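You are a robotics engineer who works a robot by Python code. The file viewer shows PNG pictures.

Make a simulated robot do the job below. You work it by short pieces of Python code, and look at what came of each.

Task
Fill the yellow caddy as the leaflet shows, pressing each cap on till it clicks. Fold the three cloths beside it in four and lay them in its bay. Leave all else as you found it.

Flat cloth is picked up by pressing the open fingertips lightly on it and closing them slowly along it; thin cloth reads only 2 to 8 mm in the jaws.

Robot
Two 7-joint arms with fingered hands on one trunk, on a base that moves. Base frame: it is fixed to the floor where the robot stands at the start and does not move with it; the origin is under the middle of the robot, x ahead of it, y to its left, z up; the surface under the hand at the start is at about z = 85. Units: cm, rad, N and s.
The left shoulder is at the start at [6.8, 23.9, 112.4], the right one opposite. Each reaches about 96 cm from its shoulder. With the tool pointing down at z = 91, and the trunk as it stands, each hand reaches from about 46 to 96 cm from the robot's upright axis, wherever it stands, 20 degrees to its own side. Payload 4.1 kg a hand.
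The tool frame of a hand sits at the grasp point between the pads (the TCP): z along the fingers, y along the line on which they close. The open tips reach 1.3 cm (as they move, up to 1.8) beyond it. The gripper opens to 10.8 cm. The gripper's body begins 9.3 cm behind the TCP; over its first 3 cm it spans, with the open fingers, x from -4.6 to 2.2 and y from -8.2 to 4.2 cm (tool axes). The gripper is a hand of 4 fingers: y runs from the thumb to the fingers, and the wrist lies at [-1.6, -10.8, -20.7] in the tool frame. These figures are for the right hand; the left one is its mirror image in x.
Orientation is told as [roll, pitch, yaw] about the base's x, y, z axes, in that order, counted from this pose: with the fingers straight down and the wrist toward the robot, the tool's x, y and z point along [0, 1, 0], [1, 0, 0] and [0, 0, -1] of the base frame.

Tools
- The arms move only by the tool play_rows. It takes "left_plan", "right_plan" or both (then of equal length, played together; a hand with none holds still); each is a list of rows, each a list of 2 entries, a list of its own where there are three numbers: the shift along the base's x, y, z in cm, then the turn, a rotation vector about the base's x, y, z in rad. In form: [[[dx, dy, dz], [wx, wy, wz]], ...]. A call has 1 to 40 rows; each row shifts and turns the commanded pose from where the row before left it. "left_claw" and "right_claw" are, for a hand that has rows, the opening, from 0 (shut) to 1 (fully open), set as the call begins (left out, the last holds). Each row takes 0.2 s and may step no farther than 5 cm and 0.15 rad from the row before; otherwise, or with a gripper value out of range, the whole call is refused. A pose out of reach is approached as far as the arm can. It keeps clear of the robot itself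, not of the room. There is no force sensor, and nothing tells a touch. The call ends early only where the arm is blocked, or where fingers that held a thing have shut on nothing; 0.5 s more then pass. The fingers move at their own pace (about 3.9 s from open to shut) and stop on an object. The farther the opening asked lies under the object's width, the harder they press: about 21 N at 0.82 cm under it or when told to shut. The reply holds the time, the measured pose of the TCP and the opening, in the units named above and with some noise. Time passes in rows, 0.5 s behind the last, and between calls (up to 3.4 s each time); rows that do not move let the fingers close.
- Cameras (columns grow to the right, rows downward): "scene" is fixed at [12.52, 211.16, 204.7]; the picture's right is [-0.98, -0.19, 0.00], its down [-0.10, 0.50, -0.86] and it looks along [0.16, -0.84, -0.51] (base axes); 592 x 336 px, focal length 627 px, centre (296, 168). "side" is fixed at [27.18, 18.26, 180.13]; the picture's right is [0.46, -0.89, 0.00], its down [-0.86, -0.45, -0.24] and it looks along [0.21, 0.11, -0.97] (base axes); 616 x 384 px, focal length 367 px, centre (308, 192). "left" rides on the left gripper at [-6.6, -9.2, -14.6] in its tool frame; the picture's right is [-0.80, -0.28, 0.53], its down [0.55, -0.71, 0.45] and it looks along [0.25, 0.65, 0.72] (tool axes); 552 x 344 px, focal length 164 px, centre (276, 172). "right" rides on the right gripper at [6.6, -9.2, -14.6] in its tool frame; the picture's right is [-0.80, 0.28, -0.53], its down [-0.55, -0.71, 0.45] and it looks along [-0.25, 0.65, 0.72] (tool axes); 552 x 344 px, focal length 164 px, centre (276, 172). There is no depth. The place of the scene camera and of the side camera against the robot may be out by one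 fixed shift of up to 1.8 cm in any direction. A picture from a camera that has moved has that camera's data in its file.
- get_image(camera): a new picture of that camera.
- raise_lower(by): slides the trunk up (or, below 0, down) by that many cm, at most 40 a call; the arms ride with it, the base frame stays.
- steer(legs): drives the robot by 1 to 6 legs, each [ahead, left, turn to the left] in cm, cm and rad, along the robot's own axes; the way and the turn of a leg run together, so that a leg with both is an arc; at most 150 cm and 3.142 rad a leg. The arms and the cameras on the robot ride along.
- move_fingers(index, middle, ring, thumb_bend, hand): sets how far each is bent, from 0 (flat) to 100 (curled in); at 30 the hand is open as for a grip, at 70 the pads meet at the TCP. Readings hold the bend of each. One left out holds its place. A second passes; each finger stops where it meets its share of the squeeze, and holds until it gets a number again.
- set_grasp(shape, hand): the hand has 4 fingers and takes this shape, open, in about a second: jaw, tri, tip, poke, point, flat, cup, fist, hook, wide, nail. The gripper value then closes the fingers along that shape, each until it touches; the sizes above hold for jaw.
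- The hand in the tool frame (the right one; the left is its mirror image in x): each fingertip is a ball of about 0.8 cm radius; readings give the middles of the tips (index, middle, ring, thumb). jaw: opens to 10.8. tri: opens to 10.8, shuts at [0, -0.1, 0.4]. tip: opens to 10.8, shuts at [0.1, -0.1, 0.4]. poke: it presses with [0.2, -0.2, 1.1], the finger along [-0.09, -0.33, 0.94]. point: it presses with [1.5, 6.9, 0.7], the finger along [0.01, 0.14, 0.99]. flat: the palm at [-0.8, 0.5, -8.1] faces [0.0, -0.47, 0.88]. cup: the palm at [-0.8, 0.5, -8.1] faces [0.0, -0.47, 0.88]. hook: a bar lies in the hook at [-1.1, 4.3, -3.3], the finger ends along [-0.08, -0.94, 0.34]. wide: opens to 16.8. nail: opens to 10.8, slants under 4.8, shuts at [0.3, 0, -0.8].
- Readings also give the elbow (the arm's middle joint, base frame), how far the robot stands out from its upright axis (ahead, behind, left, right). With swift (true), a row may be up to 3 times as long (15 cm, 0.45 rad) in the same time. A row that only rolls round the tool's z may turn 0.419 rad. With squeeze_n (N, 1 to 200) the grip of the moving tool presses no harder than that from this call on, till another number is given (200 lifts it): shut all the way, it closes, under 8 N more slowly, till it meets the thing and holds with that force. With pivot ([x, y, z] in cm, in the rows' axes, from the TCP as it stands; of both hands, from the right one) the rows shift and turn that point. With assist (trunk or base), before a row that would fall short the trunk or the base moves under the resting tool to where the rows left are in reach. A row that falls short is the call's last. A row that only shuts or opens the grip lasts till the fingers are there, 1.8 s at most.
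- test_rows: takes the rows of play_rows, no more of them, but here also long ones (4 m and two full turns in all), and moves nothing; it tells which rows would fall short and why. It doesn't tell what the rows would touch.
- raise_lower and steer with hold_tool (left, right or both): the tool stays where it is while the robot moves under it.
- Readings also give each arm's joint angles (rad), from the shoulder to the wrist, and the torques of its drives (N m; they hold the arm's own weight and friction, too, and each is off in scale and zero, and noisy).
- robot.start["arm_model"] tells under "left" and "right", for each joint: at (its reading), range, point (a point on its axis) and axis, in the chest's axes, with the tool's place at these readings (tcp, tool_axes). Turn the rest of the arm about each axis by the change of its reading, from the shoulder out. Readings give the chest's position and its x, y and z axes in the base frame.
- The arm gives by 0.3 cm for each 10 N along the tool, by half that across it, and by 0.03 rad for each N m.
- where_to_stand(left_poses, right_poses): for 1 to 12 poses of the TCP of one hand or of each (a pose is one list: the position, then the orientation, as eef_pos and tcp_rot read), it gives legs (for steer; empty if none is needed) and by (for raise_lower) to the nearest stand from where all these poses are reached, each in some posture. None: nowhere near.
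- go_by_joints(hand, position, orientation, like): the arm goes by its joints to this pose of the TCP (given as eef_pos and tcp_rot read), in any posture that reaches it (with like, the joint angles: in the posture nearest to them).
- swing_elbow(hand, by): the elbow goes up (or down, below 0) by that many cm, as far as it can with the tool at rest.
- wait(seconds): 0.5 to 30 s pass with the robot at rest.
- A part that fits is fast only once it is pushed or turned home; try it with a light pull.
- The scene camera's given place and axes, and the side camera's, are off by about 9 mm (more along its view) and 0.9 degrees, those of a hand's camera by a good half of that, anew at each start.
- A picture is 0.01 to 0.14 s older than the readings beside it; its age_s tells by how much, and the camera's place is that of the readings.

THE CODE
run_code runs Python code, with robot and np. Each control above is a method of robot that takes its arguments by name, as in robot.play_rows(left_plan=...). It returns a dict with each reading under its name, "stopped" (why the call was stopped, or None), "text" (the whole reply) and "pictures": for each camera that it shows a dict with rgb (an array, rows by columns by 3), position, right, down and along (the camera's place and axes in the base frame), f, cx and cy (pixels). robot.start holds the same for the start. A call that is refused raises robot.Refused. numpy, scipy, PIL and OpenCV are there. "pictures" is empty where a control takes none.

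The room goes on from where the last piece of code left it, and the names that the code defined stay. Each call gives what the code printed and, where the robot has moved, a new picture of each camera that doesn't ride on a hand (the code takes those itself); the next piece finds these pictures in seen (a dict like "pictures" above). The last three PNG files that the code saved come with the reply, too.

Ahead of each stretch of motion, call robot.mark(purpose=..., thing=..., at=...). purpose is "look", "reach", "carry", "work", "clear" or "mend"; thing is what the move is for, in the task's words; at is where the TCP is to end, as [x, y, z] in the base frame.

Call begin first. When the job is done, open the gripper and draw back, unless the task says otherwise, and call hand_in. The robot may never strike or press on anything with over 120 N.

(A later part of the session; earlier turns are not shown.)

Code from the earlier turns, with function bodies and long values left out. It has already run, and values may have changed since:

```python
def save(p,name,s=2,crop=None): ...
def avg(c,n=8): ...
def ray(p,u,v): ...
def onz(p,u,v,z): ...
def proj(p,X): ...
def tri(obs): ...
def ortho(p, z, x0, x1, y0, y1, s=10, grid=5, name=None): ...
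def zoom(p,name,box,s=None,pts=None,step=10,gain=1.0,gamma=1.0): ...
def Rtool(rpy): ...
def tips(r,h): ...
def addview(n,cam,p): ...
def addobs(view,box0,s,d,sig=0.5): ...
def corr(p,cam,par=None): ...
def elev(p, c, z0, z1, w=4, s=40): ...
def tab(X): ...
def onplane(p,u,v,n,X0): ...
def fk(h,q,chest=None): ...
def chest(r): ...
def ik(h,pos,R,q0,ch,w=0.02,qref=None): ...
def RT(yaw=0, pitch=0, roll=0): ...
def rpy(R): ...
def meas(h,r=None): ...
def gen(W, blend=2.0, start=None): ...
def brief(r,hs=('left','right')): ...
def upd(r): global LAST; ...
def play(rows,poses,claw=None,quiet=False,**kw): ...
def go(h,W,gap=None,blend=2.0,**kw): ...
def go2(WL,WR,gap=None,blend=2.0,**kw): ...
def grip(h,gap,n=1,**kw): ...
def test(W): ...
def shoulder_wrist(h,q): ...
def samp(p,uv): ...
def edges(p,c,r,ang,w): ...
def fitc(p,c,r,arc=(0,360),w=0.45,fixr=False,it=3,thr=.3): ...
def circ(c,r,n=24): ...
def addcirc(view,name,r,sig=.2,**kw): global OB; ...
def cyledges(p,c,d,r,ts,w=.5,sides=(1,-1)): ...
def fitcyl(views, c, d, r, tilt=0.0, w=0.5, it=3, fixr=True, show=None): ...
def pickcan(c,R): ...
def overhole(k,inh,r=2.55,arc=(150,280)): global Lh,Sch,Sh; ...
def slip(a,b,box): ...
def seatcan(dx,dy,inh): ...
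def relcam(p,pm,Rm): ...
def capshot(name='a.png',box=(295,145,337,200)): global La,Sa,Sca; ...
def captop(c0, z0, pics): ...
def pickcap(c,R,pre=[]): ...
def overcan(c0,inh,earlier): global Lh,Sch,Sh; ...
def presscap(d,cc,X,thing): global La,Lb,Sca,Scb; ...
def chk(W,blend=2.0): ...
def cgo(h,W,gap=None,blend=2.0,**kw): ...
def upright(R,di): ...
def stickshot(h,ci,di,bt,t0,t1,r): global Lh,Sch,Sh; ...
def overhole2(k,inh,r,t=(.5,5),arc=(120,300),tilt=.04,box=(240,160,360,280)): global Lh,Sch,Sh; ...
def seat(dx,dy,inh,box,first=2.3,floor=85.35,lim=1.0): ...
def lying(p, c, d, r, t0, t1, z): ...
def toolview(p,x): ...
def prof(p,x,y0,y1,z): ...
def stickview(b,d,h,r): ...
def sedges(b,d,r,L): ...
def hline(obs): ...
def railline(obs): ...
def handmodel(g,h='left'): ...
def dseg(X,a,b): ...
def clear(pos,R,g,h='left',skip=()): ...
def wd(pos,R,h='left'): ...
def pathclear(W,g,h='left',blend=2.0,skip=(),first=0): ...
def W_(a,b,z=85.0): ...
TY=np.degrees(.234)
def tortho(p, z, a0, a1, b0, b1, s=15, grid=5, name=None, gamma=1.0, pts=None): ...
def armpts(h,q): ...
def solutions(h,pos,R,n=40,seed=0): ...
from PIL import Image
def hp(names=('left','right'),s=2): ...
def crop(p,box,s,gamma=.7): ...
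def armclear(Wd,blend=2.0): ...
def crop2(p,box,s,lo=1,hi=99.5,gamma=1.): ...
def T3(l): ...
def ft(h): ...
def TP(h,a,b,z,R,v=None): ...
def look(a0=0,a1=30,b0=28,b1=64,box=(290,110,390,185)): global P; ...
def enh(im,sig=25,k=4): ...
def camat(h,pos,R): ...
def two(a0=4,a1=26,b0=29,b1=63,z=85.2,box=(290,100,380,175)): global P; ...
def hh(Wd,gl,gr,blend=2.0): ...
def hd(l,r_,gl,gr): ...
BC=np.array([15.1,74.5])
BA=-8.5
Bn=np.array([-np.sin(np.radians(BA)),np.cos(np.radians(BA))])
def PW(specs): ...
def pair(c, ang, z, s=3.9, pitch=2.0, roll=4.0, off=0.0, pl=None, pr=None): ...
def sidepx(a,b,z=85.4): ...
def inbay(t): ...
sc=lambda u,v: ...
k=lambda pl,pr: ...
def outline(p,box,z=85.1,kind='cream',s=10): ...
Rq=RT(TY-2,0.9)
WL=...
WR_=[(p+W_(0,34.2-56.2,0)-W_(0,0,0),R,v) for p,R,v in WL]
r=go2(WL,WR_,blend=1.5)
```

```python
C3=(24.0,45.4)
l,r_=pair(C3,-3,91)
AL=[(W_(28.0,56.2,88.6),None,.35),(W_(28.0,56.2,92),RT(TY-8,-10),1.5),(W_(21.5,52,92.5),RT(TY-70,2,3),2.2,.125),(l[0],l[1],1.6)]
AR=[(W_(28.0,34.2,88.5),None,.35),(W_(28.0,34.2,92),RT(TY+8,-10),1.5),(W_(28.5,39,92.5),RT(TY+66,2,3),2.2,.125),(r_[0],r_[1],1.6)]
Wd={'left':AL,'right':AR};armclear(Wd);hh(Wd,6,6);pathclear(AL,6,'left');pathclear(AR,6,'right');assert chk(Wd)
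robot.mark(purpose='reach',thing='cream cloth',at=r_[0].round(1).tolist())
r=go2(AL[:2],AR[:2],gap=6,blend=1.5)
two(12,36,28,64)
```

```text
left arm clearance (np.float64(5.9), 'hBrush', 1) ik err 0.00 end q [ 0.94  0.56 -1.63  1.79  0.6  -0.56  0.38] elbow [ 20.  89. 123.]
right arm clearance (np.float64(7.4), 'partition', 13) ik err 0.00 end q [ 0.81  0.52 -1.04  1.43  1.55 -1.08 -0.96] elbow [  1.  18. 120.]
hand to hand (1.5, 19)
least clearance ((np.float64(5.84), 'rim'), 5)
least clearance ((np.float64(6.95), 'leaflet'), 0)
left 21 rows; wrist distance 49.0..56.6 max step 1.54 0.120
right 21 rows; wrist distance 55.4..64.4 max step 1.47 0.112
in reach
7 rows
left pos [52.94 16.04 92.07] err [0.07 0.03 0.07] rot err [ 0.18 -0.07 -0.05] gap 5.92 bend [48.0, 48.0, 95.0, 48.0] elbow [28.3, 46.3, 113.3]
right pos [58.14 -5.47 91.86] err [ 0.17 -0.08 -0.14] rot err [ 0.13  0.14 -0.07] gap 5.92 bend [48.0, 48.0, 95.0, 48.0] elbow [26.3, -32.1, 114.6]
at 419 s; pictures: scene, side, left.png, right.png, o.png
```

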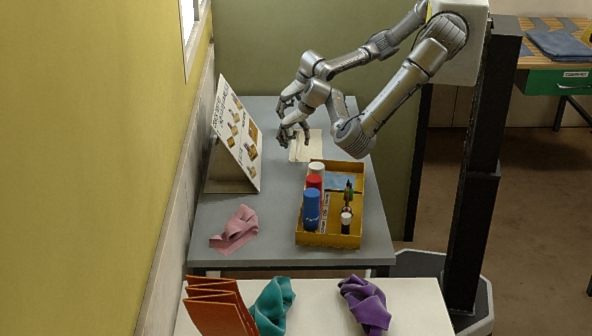

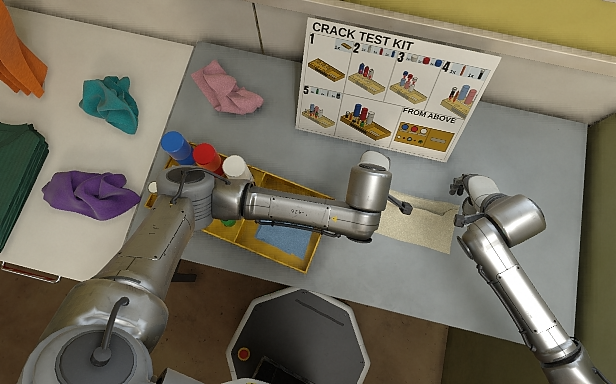

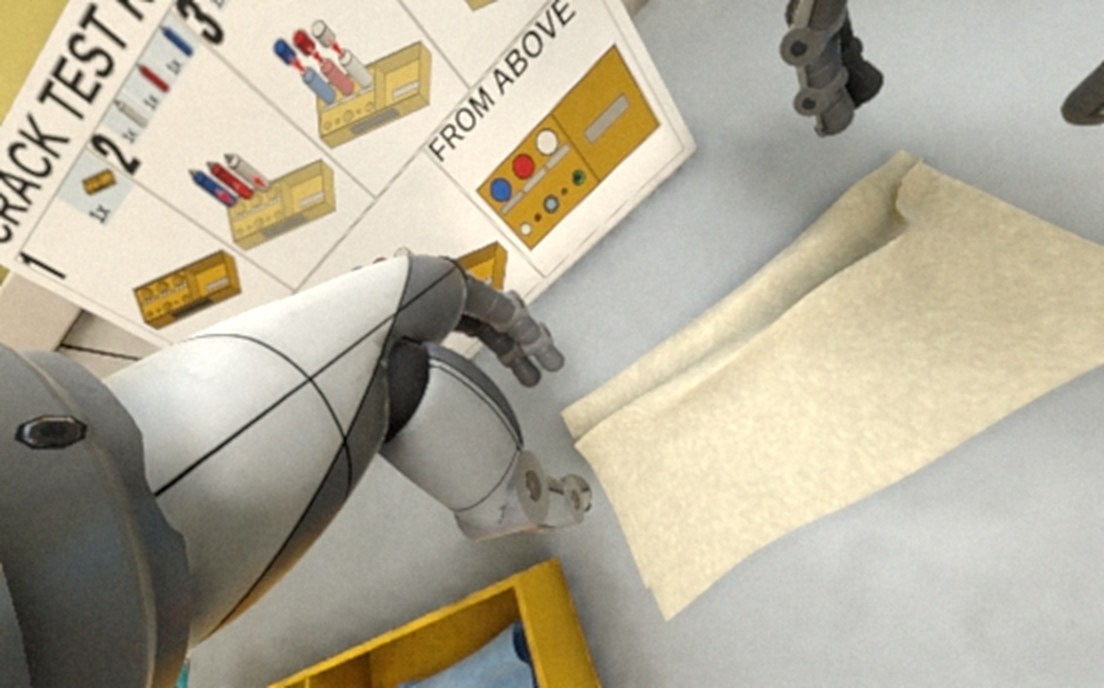

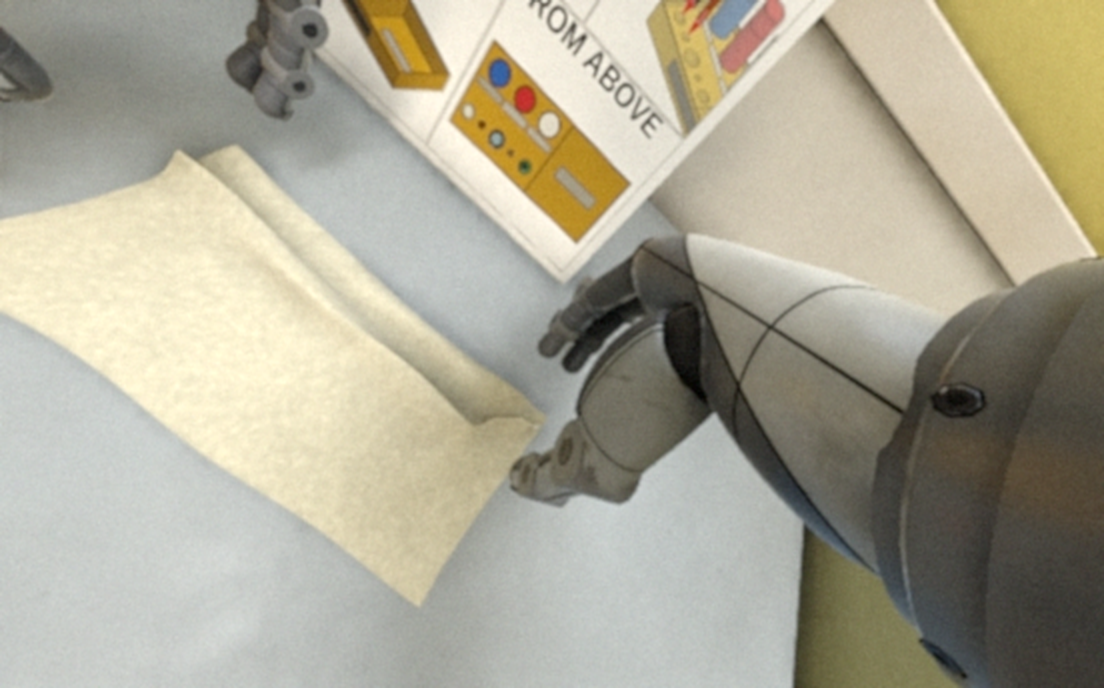

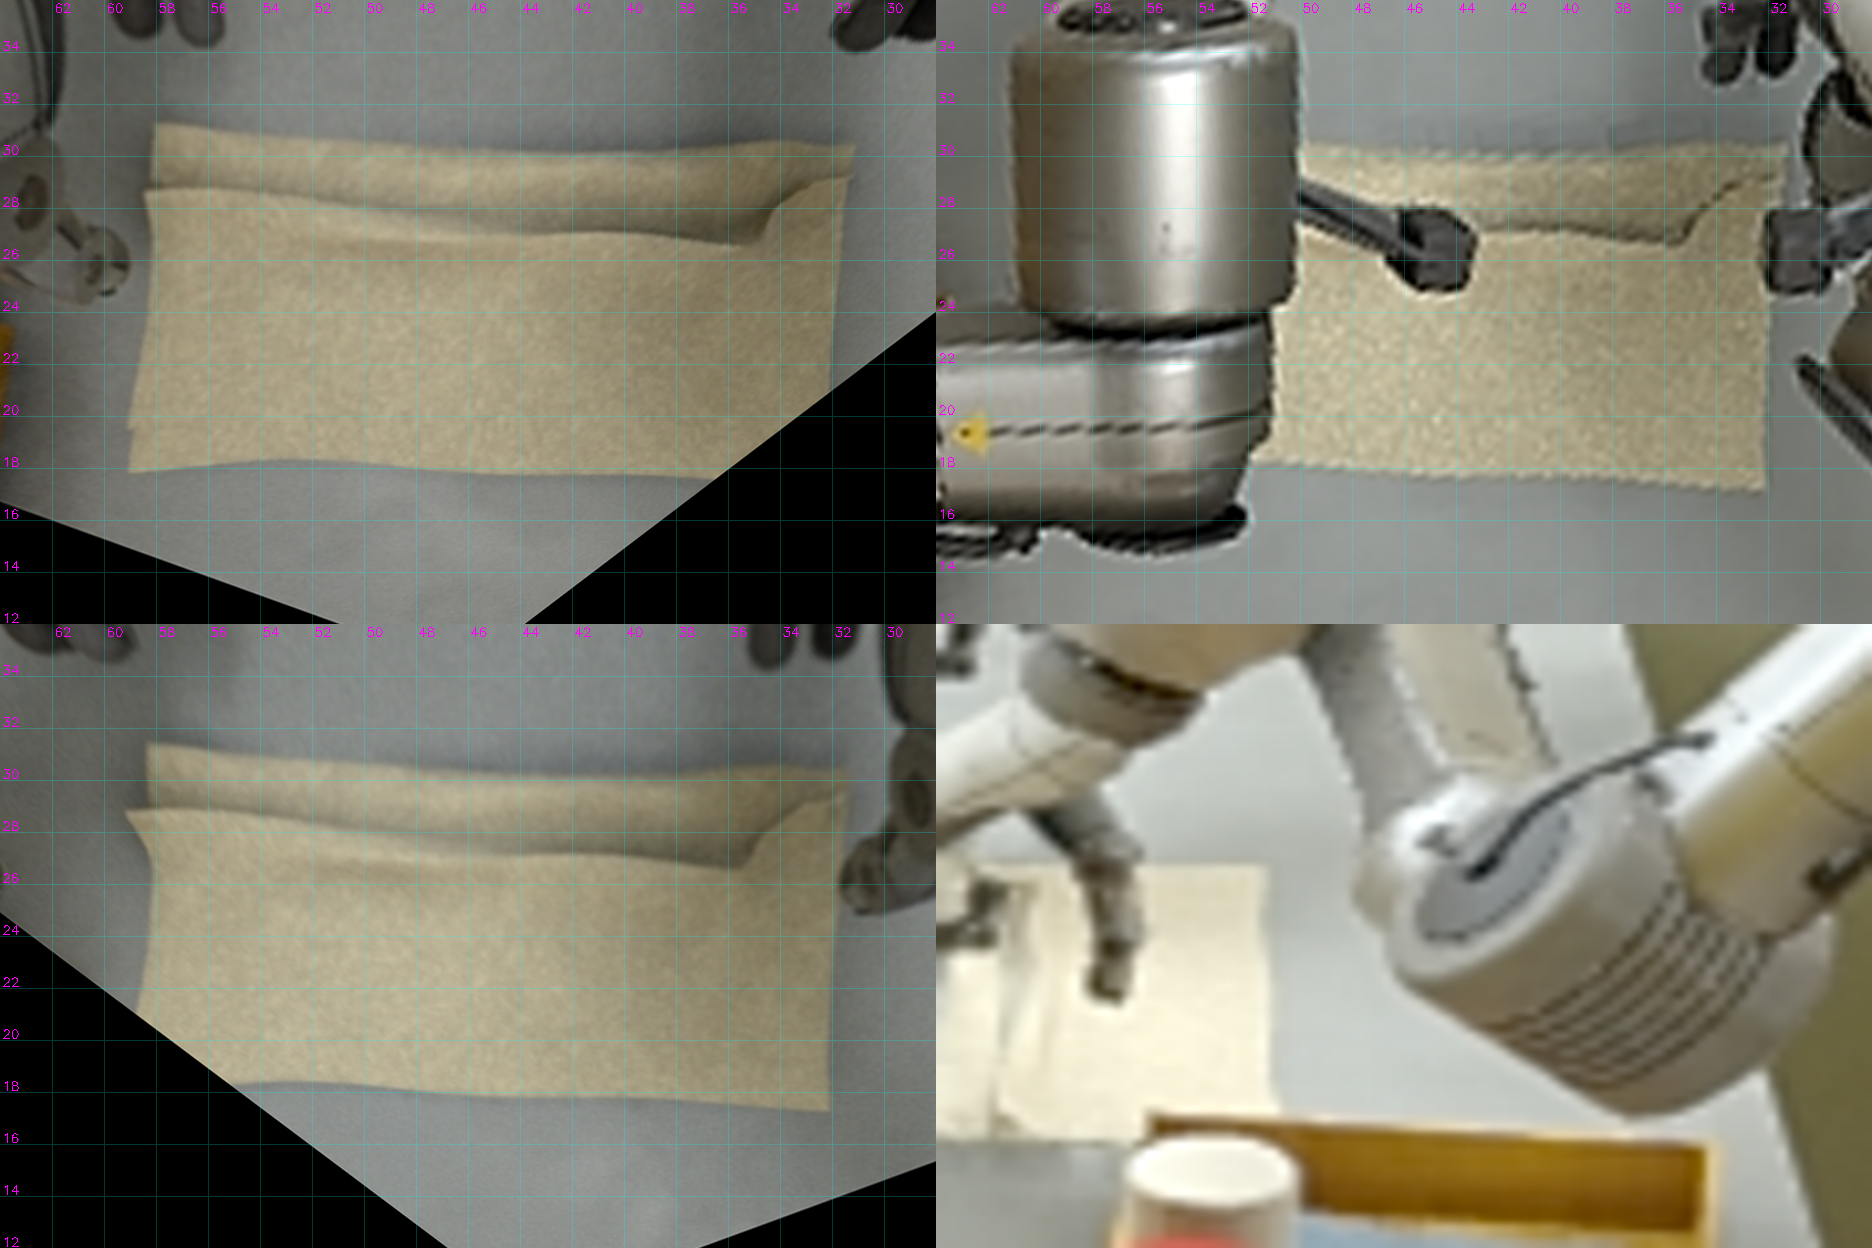

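```python
C3=(24.35,45.2);kw=dict(s=3.85,pitch=1.3)
l,r_=pair(C3,-4,89.3,**kw);l2,_=pair(C3,-4,86.12,**kw);_,r2=pair(C3,-4,86.2,**kw)
AL=[(W_(21.3,51.5,92),RT(TY-72,2,3),2.2,.125),(l[0],l[1],1.6),(l2[0],l2[1],.8)]
AR=[(W_(28.7,39.3,92),RT(TY+66,2,3),2.2,.125),(r_[0],r_[1],1.6),(r2[0],r2[1],.8)]
Wd={'left':AL,'right':AR};armclear(Wd);hh(Wd,6,6);pathclear(AL,6,'left');pathclear(AR,6,'right');assert chk(Wd)
r=go2(AL,AR)
for h in('left','right'): print(h,tab(tips(r,h)).round(2)[[0,1,3]].tolist())
two(12,36,28,64)
```

```text
left arm clearance (np.float64(6.5), 'hBrush', 0) ik err 0.00 end q [ 0.92  0.5  -1.68  1.65  0.61 -0.47  0.33] elbow [ 19.  87. 121.]
right arm clearance (np.float64(7.5), 'partition', 8) ik err 0.00 end q [ 0.79  0.46 -1.07  1.28  1.55 -1.03 -1.05] elbow [  1.  21. 118.]
hand to hand (1.6, 14)
least clearance ((np.float64(5.91), 'rim'), 2)
least clearance ((np.float64(9.34), 'leaflet'), 3)
left 20 rows; wrist distance 49.4..57.9 max step 1.53 0.120
right 20 rows; wrist distance 55.2..66.9 max step 1.44 0.108
in reach
20 rows
left pos [48.06  3.82 86.34] err [-0.01 -0.01  0.22] rot err [-0.32  0.05 -0.03] gap 5.92 bend [48.0, 48.0, 95.0, 48.0] elbow [36.3, 44.7, 120.9]
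right pos [55.89  5.05 86.4 ] err [ 0.23 -0.04  0.2 ] rot err [-0.34 -0.28 -0.23] gap 5.96 bend [48.0, 48.0, 95.0, 48.0] elbow [34.9, -25.2, 119.0]
left [[19.3, 41.72, 85.87], [21.1, 41.58, 86.18], [21.17, 49.21, 86.01]]
right [[27.61, 48.64, 86.17], [29.57, 48.56, 86.1], [28.52, 41.02, 86.03]]
at 423 s; pictures: scene, side, left.png, right.png, o.png
```

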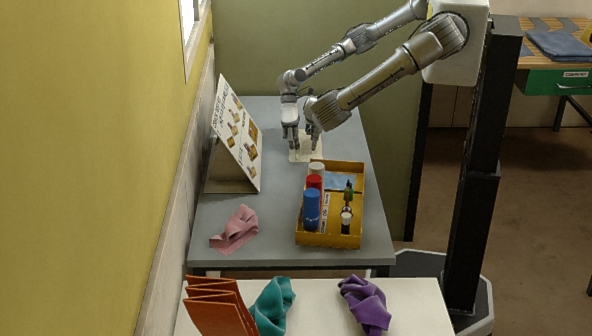

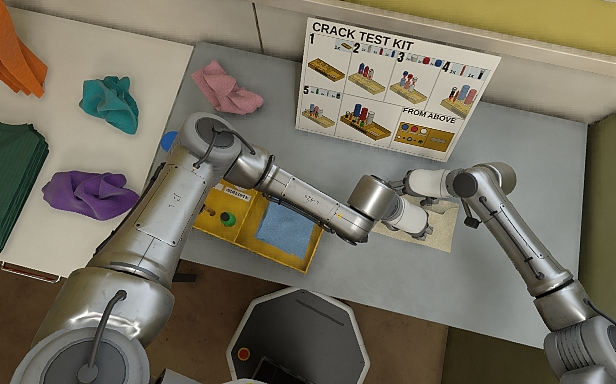

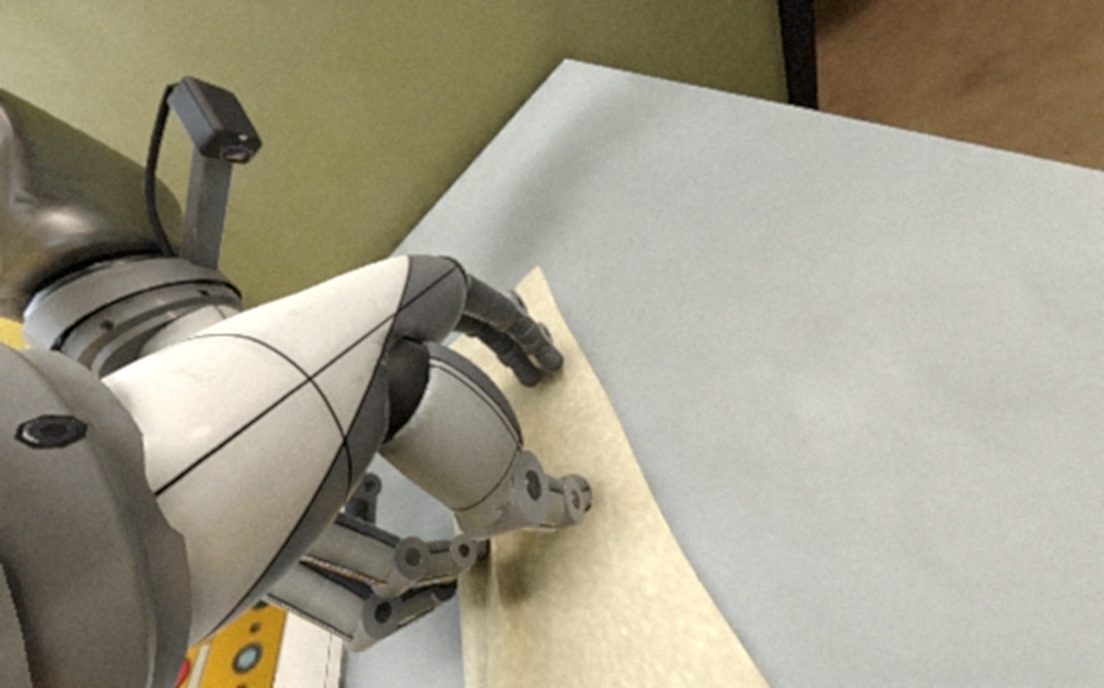

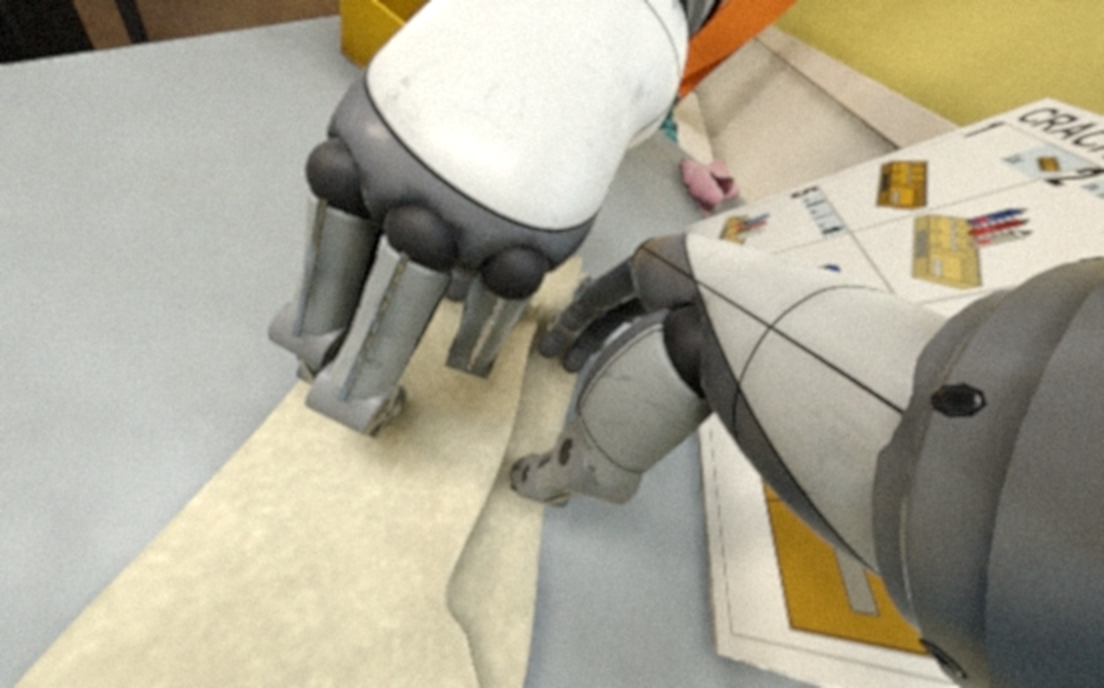

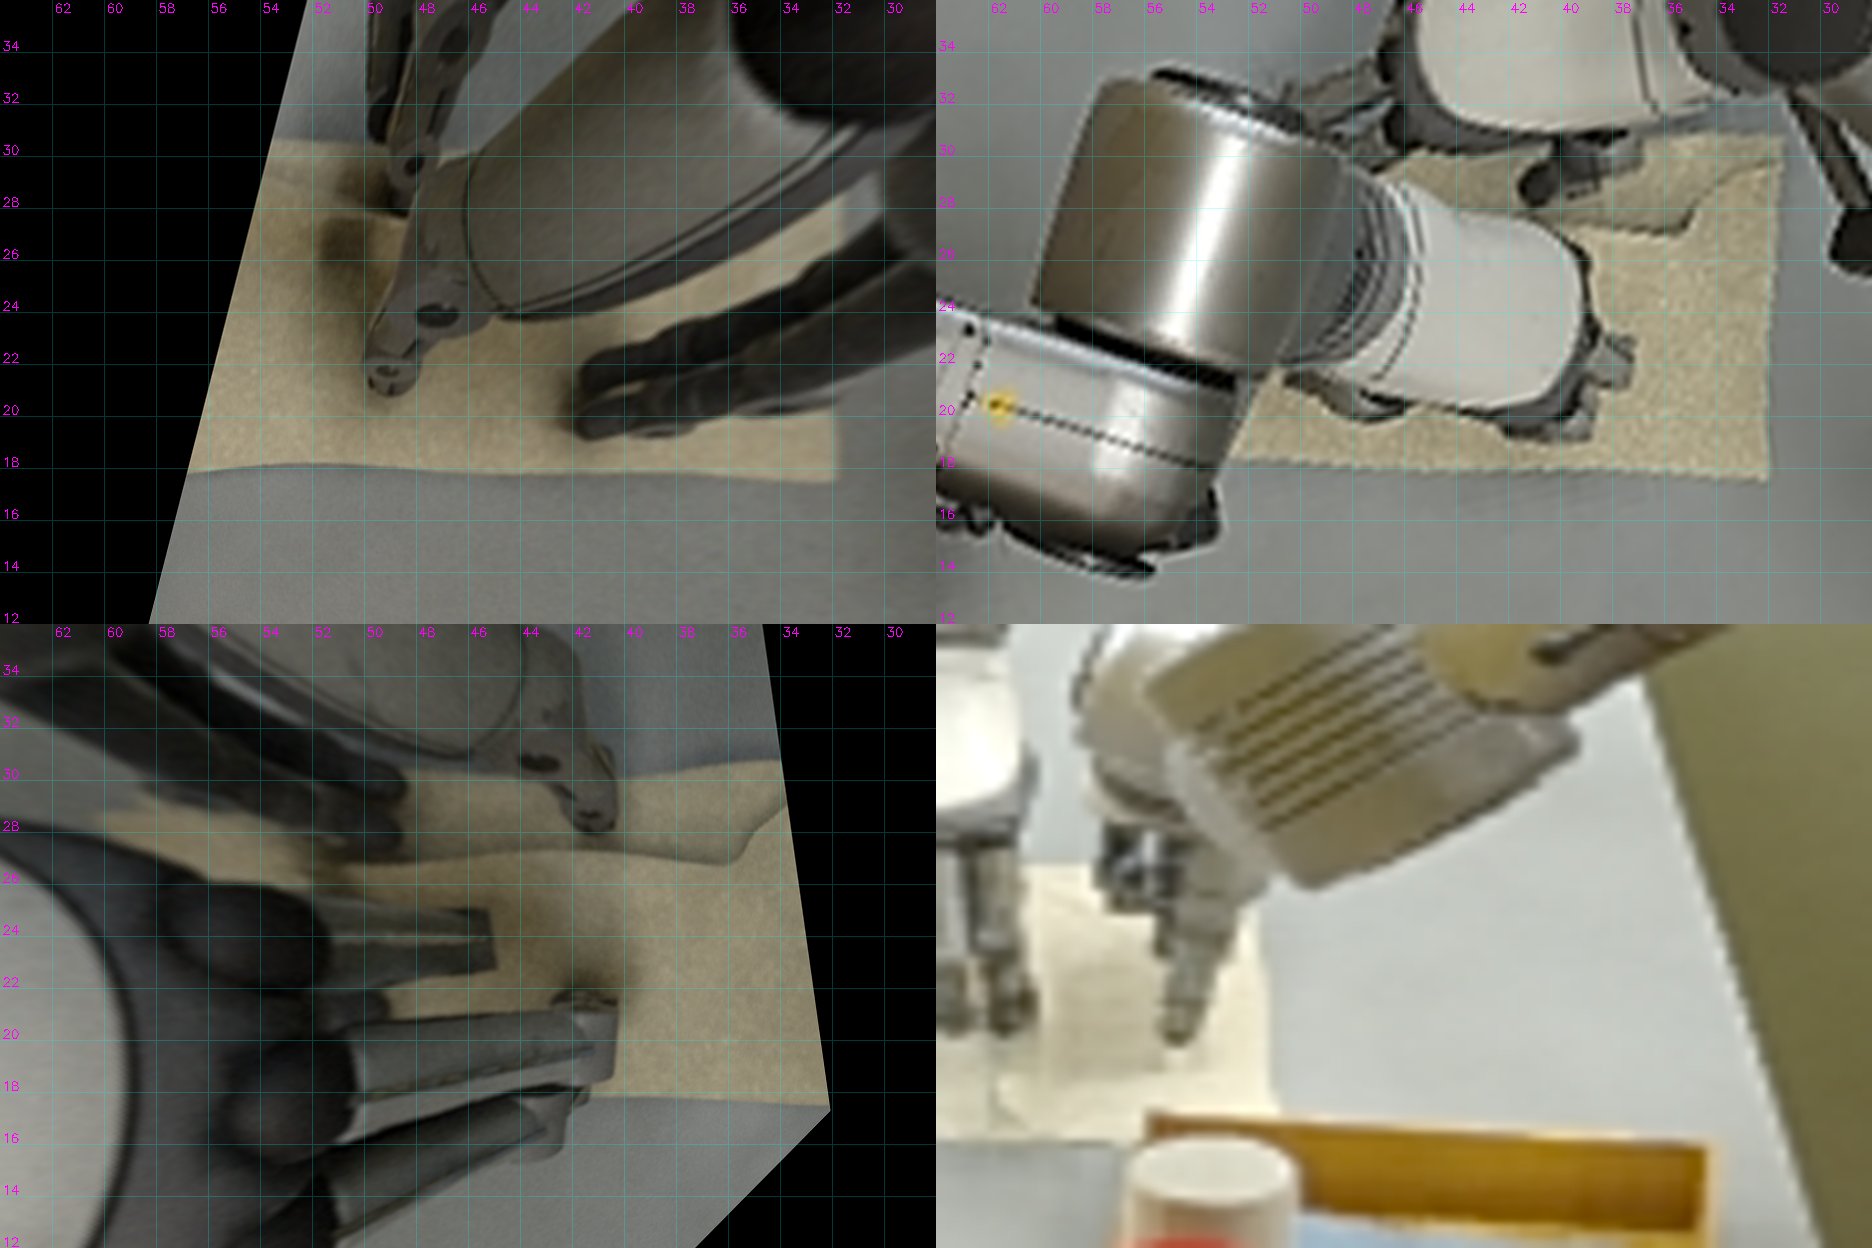

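```python
r=grip(['left','right'],0,1,squeeze_n=7)
for h in('left','right'): print(h,r[h+'_fingertips'],tab(tips(r,h)).round(2)[[0,1,3]].tolist())
s0=corr(avg('side',3),'side');r0=corr(avg('right',3),'right')
Image.fromarray(np.hstack([tortho(s0,85.2,12,36,28,64,22,2),tortho(r0,85.2,12,36,28,64,22,2)])).save('z.png')
```

```text
1 rows
left pos [48.15  3.76 86.48] err [ 0.08 -0.07  0.36] rot err [-0.02 -0.01 -0.02] gap 0.0 bend [70.0, 71.0, 98.0, 70.0] elbow [36.4, 44.6, 121.0]
right pos [55.93  5.06 86.48] err [ 0.27 -0.03  0.28] rot err [ 0.05 -0.21 -0.23] gap 0.0 bend [70.0, 71.0, 100.0, 67.0] elbow [34.9, -25.3, 119.0]
left [[-0.95, 0.29, 0.36], [0.78, 0.24, 0.52], [2.73, -0.77, -6.55], [-0.02, -1.29, 0.43]] [[19.63, 45.14, 86.06], [21.37, 45.07, 86.02], [20.67, 46.65, 86.02]]
right [[1.05, 0.08, 0.38], [-1.02, 0.54, 0.31], [-2.76, -0.56, -6.98], [-0.04, -1.48, 0.34]] [[27.38, 45.0, 86.17], [29.48, 45.31, 86.12], [28.35, 43.37, 86.1]]
at 427 s; pictures: scene, side, z.png
```

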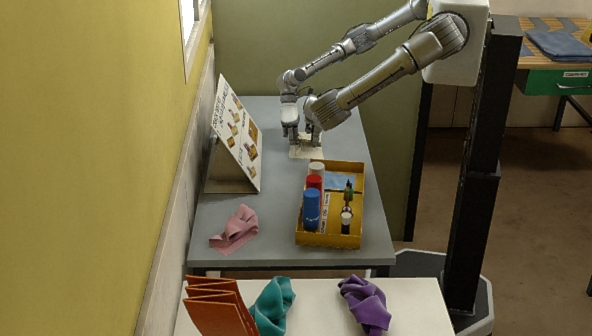

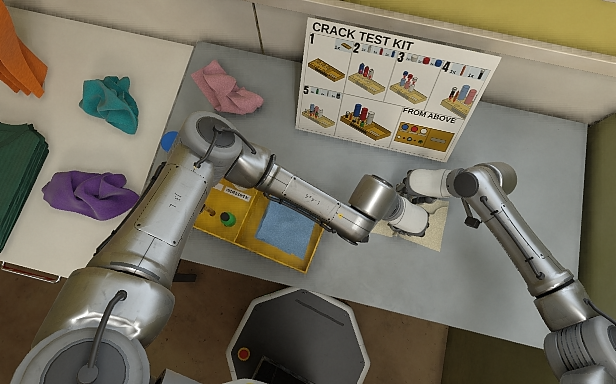

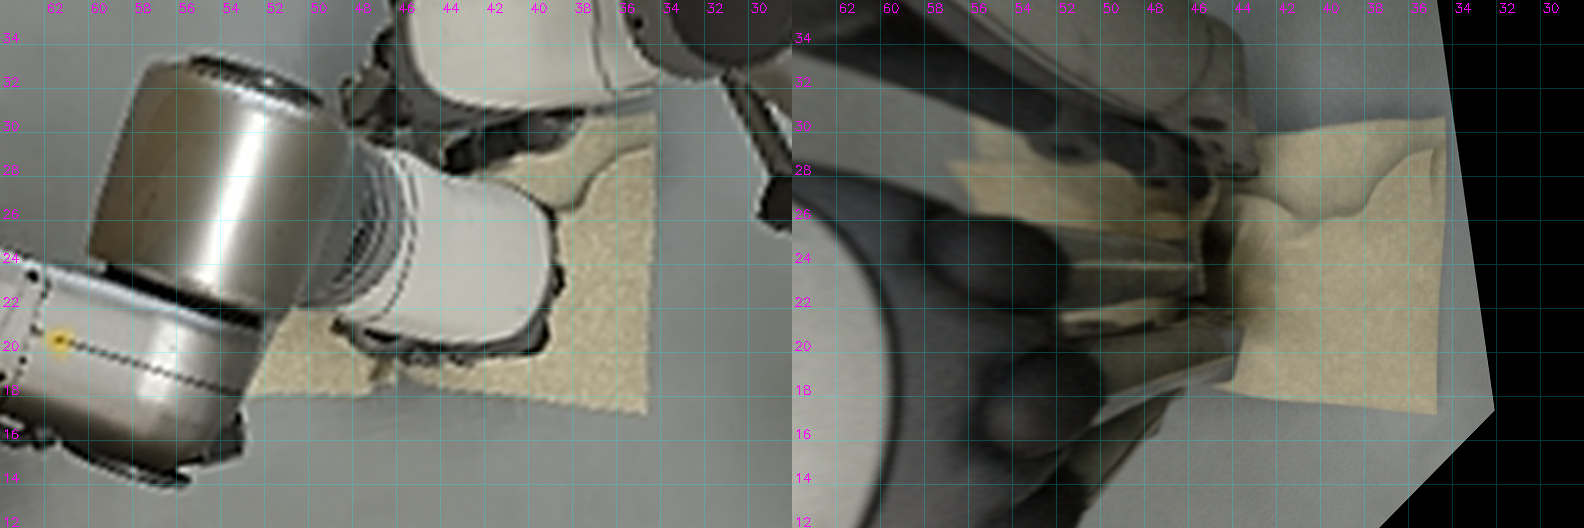

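```python
robot.mark(purpose='work',thing='cream cloth',at=W_(24.35,45.2,99).round(1).tolist())
WL,WR_=PW([(C3,-5,88,.8,dict(off=.3,s=3.87)),(C3,-7,92.5,1.3,dict(off=.55,s=3.9))])
r=go2(WL,WR_,blend=1.5,squeeze_n=10)
two(12,36,28,64)
```

```text
8 rows
left pos [48.13  3.54 92.53] err [0.08 0.06 0.03] rot err [ 0.29 -0.09  0.12] gap 0.0 bend [70.0, 71.0, 100.0, 70.0] elbow [38.8, 45.8, 125.7]
right pos [55.88  5.35 92.34] err [ 0.2  -0.1  -0.16] rot err [-0.01  0.13 -0.09] gap 0.0 bend [70.0, 71.0, 100.0, 68.0] elbow [35.3, -28.3, 121.4]
at 430 s; pictures: scene, side, left.png, right.png, o.png
```

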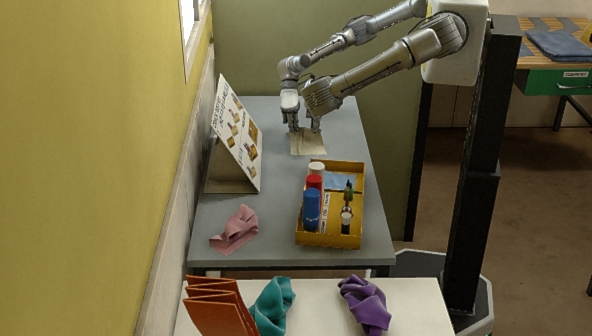

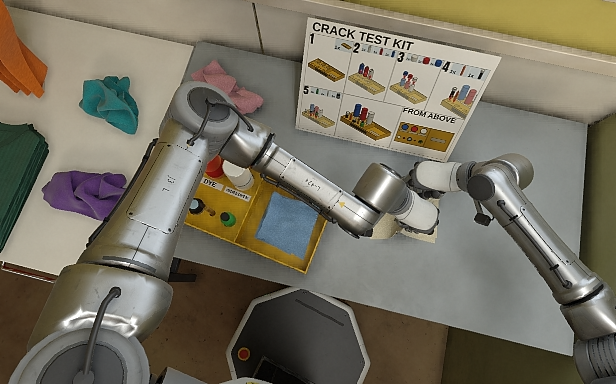

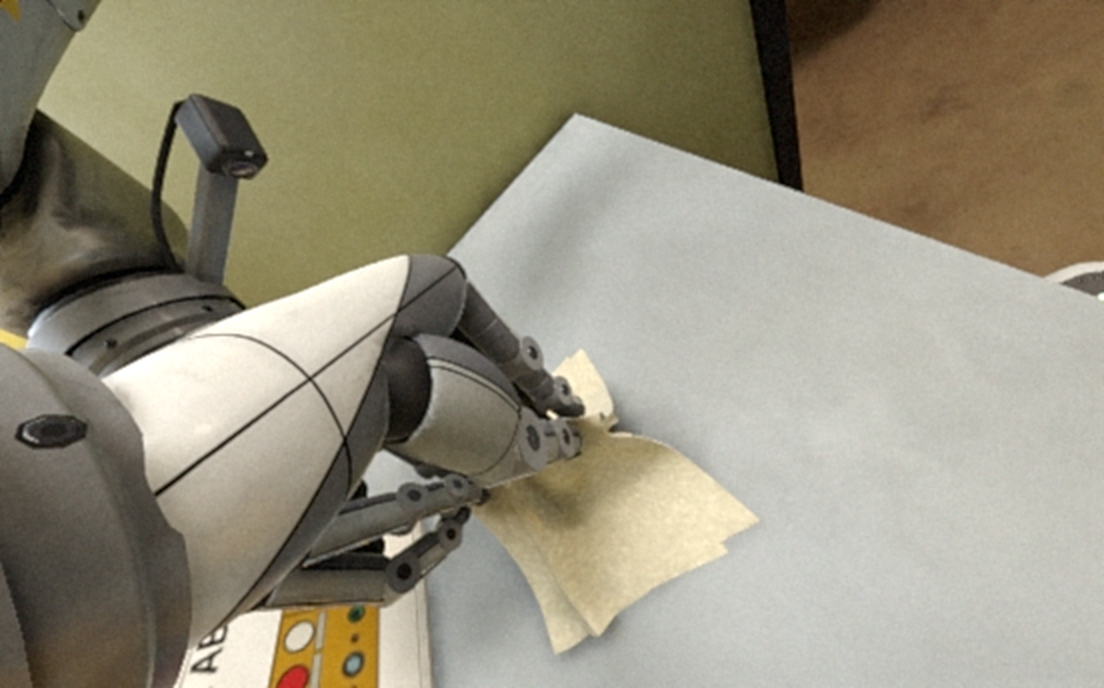

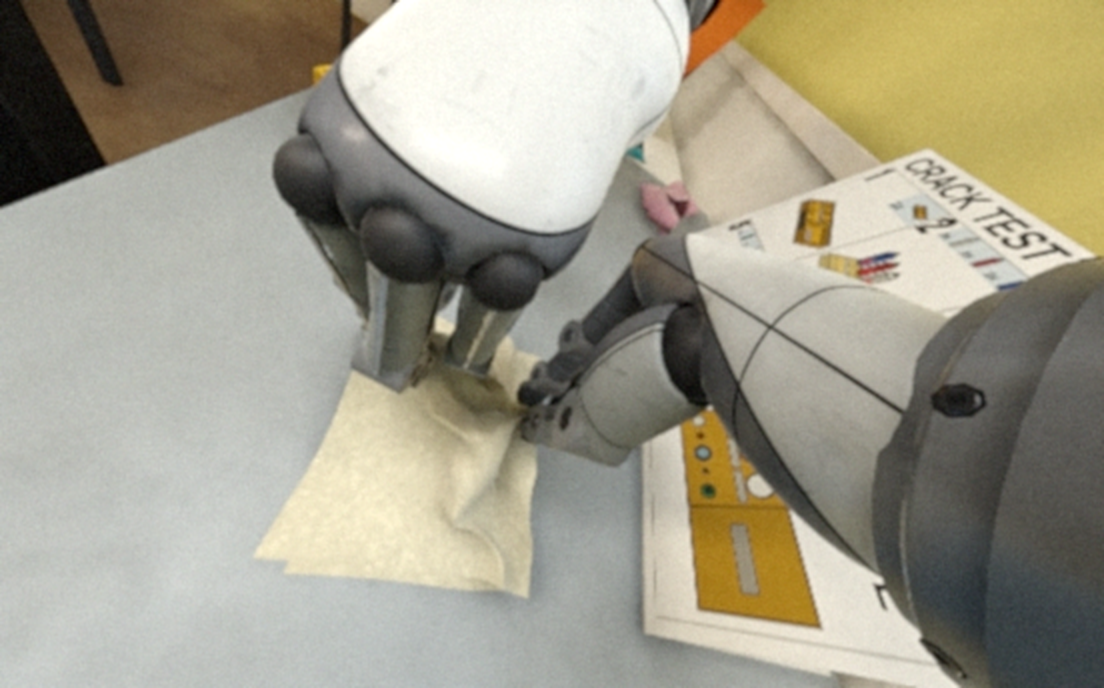

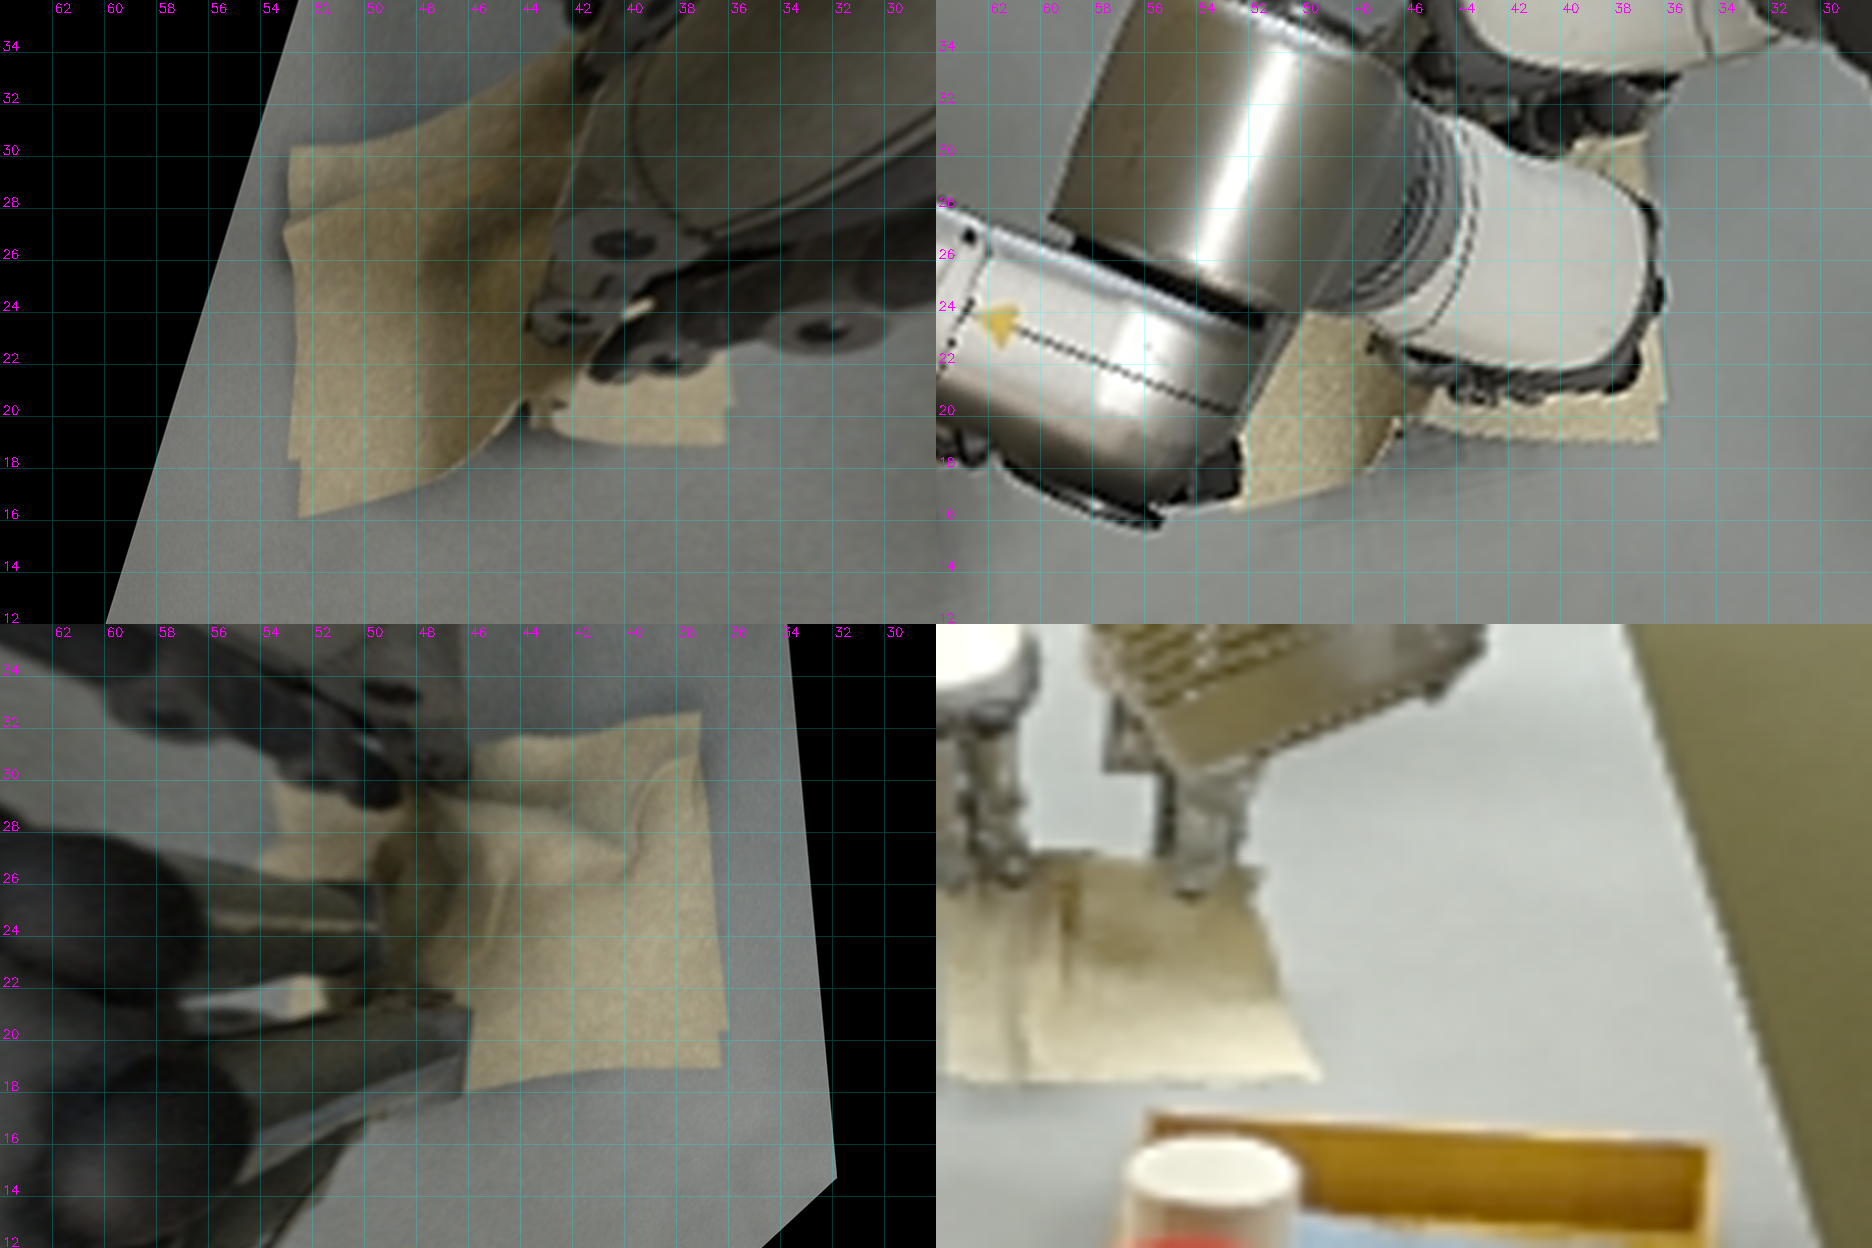

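```python
S=[((23.5,46.5),-7,98.6,1.5,k(2,2)),(BC-15*Bn,BA,98.3,2.0,k(4,-4)),(BC-9.4*Bn,BA,97.6,1.5,k(6,-6)),(BC-3*Bn,BA,92.8,1.4,k(4,-2)),(BC+2.0*Bn,BA,91.5,1.2,k(0,8)),(BC+4.2*Bn,BA,89.1,.9,k(-4,14))]
WL,WR_=PW(S);Wd={'left':WL,'right':WR_}
armclear(Wd);pathclear(WL,.5,'left');pathclear(WR_,.5,'right');hh(Wd,.5,.5);assert chk(Wd)
robot.mark(purpose='carry',thing='cream cloth',at=W_(*(BC+4.2*Bn),89.1).round(1).tolist())
r=go2(WL,WR_)
two(2,28,58,90,86,box=(280,115,380,210))
```

```text
left arm clearance (np.float64(5.5), 'hDev', 33) ik err 0.00 end q [ 0.71  1.27 -1.83  2.18  0.33 -0.3   0.18] elbow [  9. 113. 133.]
right arm clearance (np.float64(10.1), 'partition', 6) ik err 0.00 end q [ 0.73  0.06 -1.3   1.42  1.07 -0.68 -0.4 ] elbow [  1.  35. 113.]
least clearance ((np.float64(3.35), 'rim'), 33)
least clearance ((np.float64(1.85), 'rim'), 33)
hand to hand (1.8, 29)
left 33 rows; wrist distance 37.2..54.6 max step 1.94 0.019
right 33 rows; wrist distance 51.5..63.6 max step 1.92 0.039
in reach
33 rows
left pos [32.   34.11 89.15] err [0.12 0.04 0.05] rot err [-0.22 -0.03 -0.34] gap 0.0 bend [70.0, 71.0, 100.0, 70.0] elbow [21.4, 67.5, 132.6]
right pos [39.76 35.91 88.91] err [ 0.21 -0.03 -0.19] rot err [-0.01 -0.1   0.06] gap 0.0 bend [70.0, 71.0, 100.0, 68.0] elbow [31.4, -10.7, 113.2]
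at 437 s; pictures: scene, side, left.png, right.png, o.png
```

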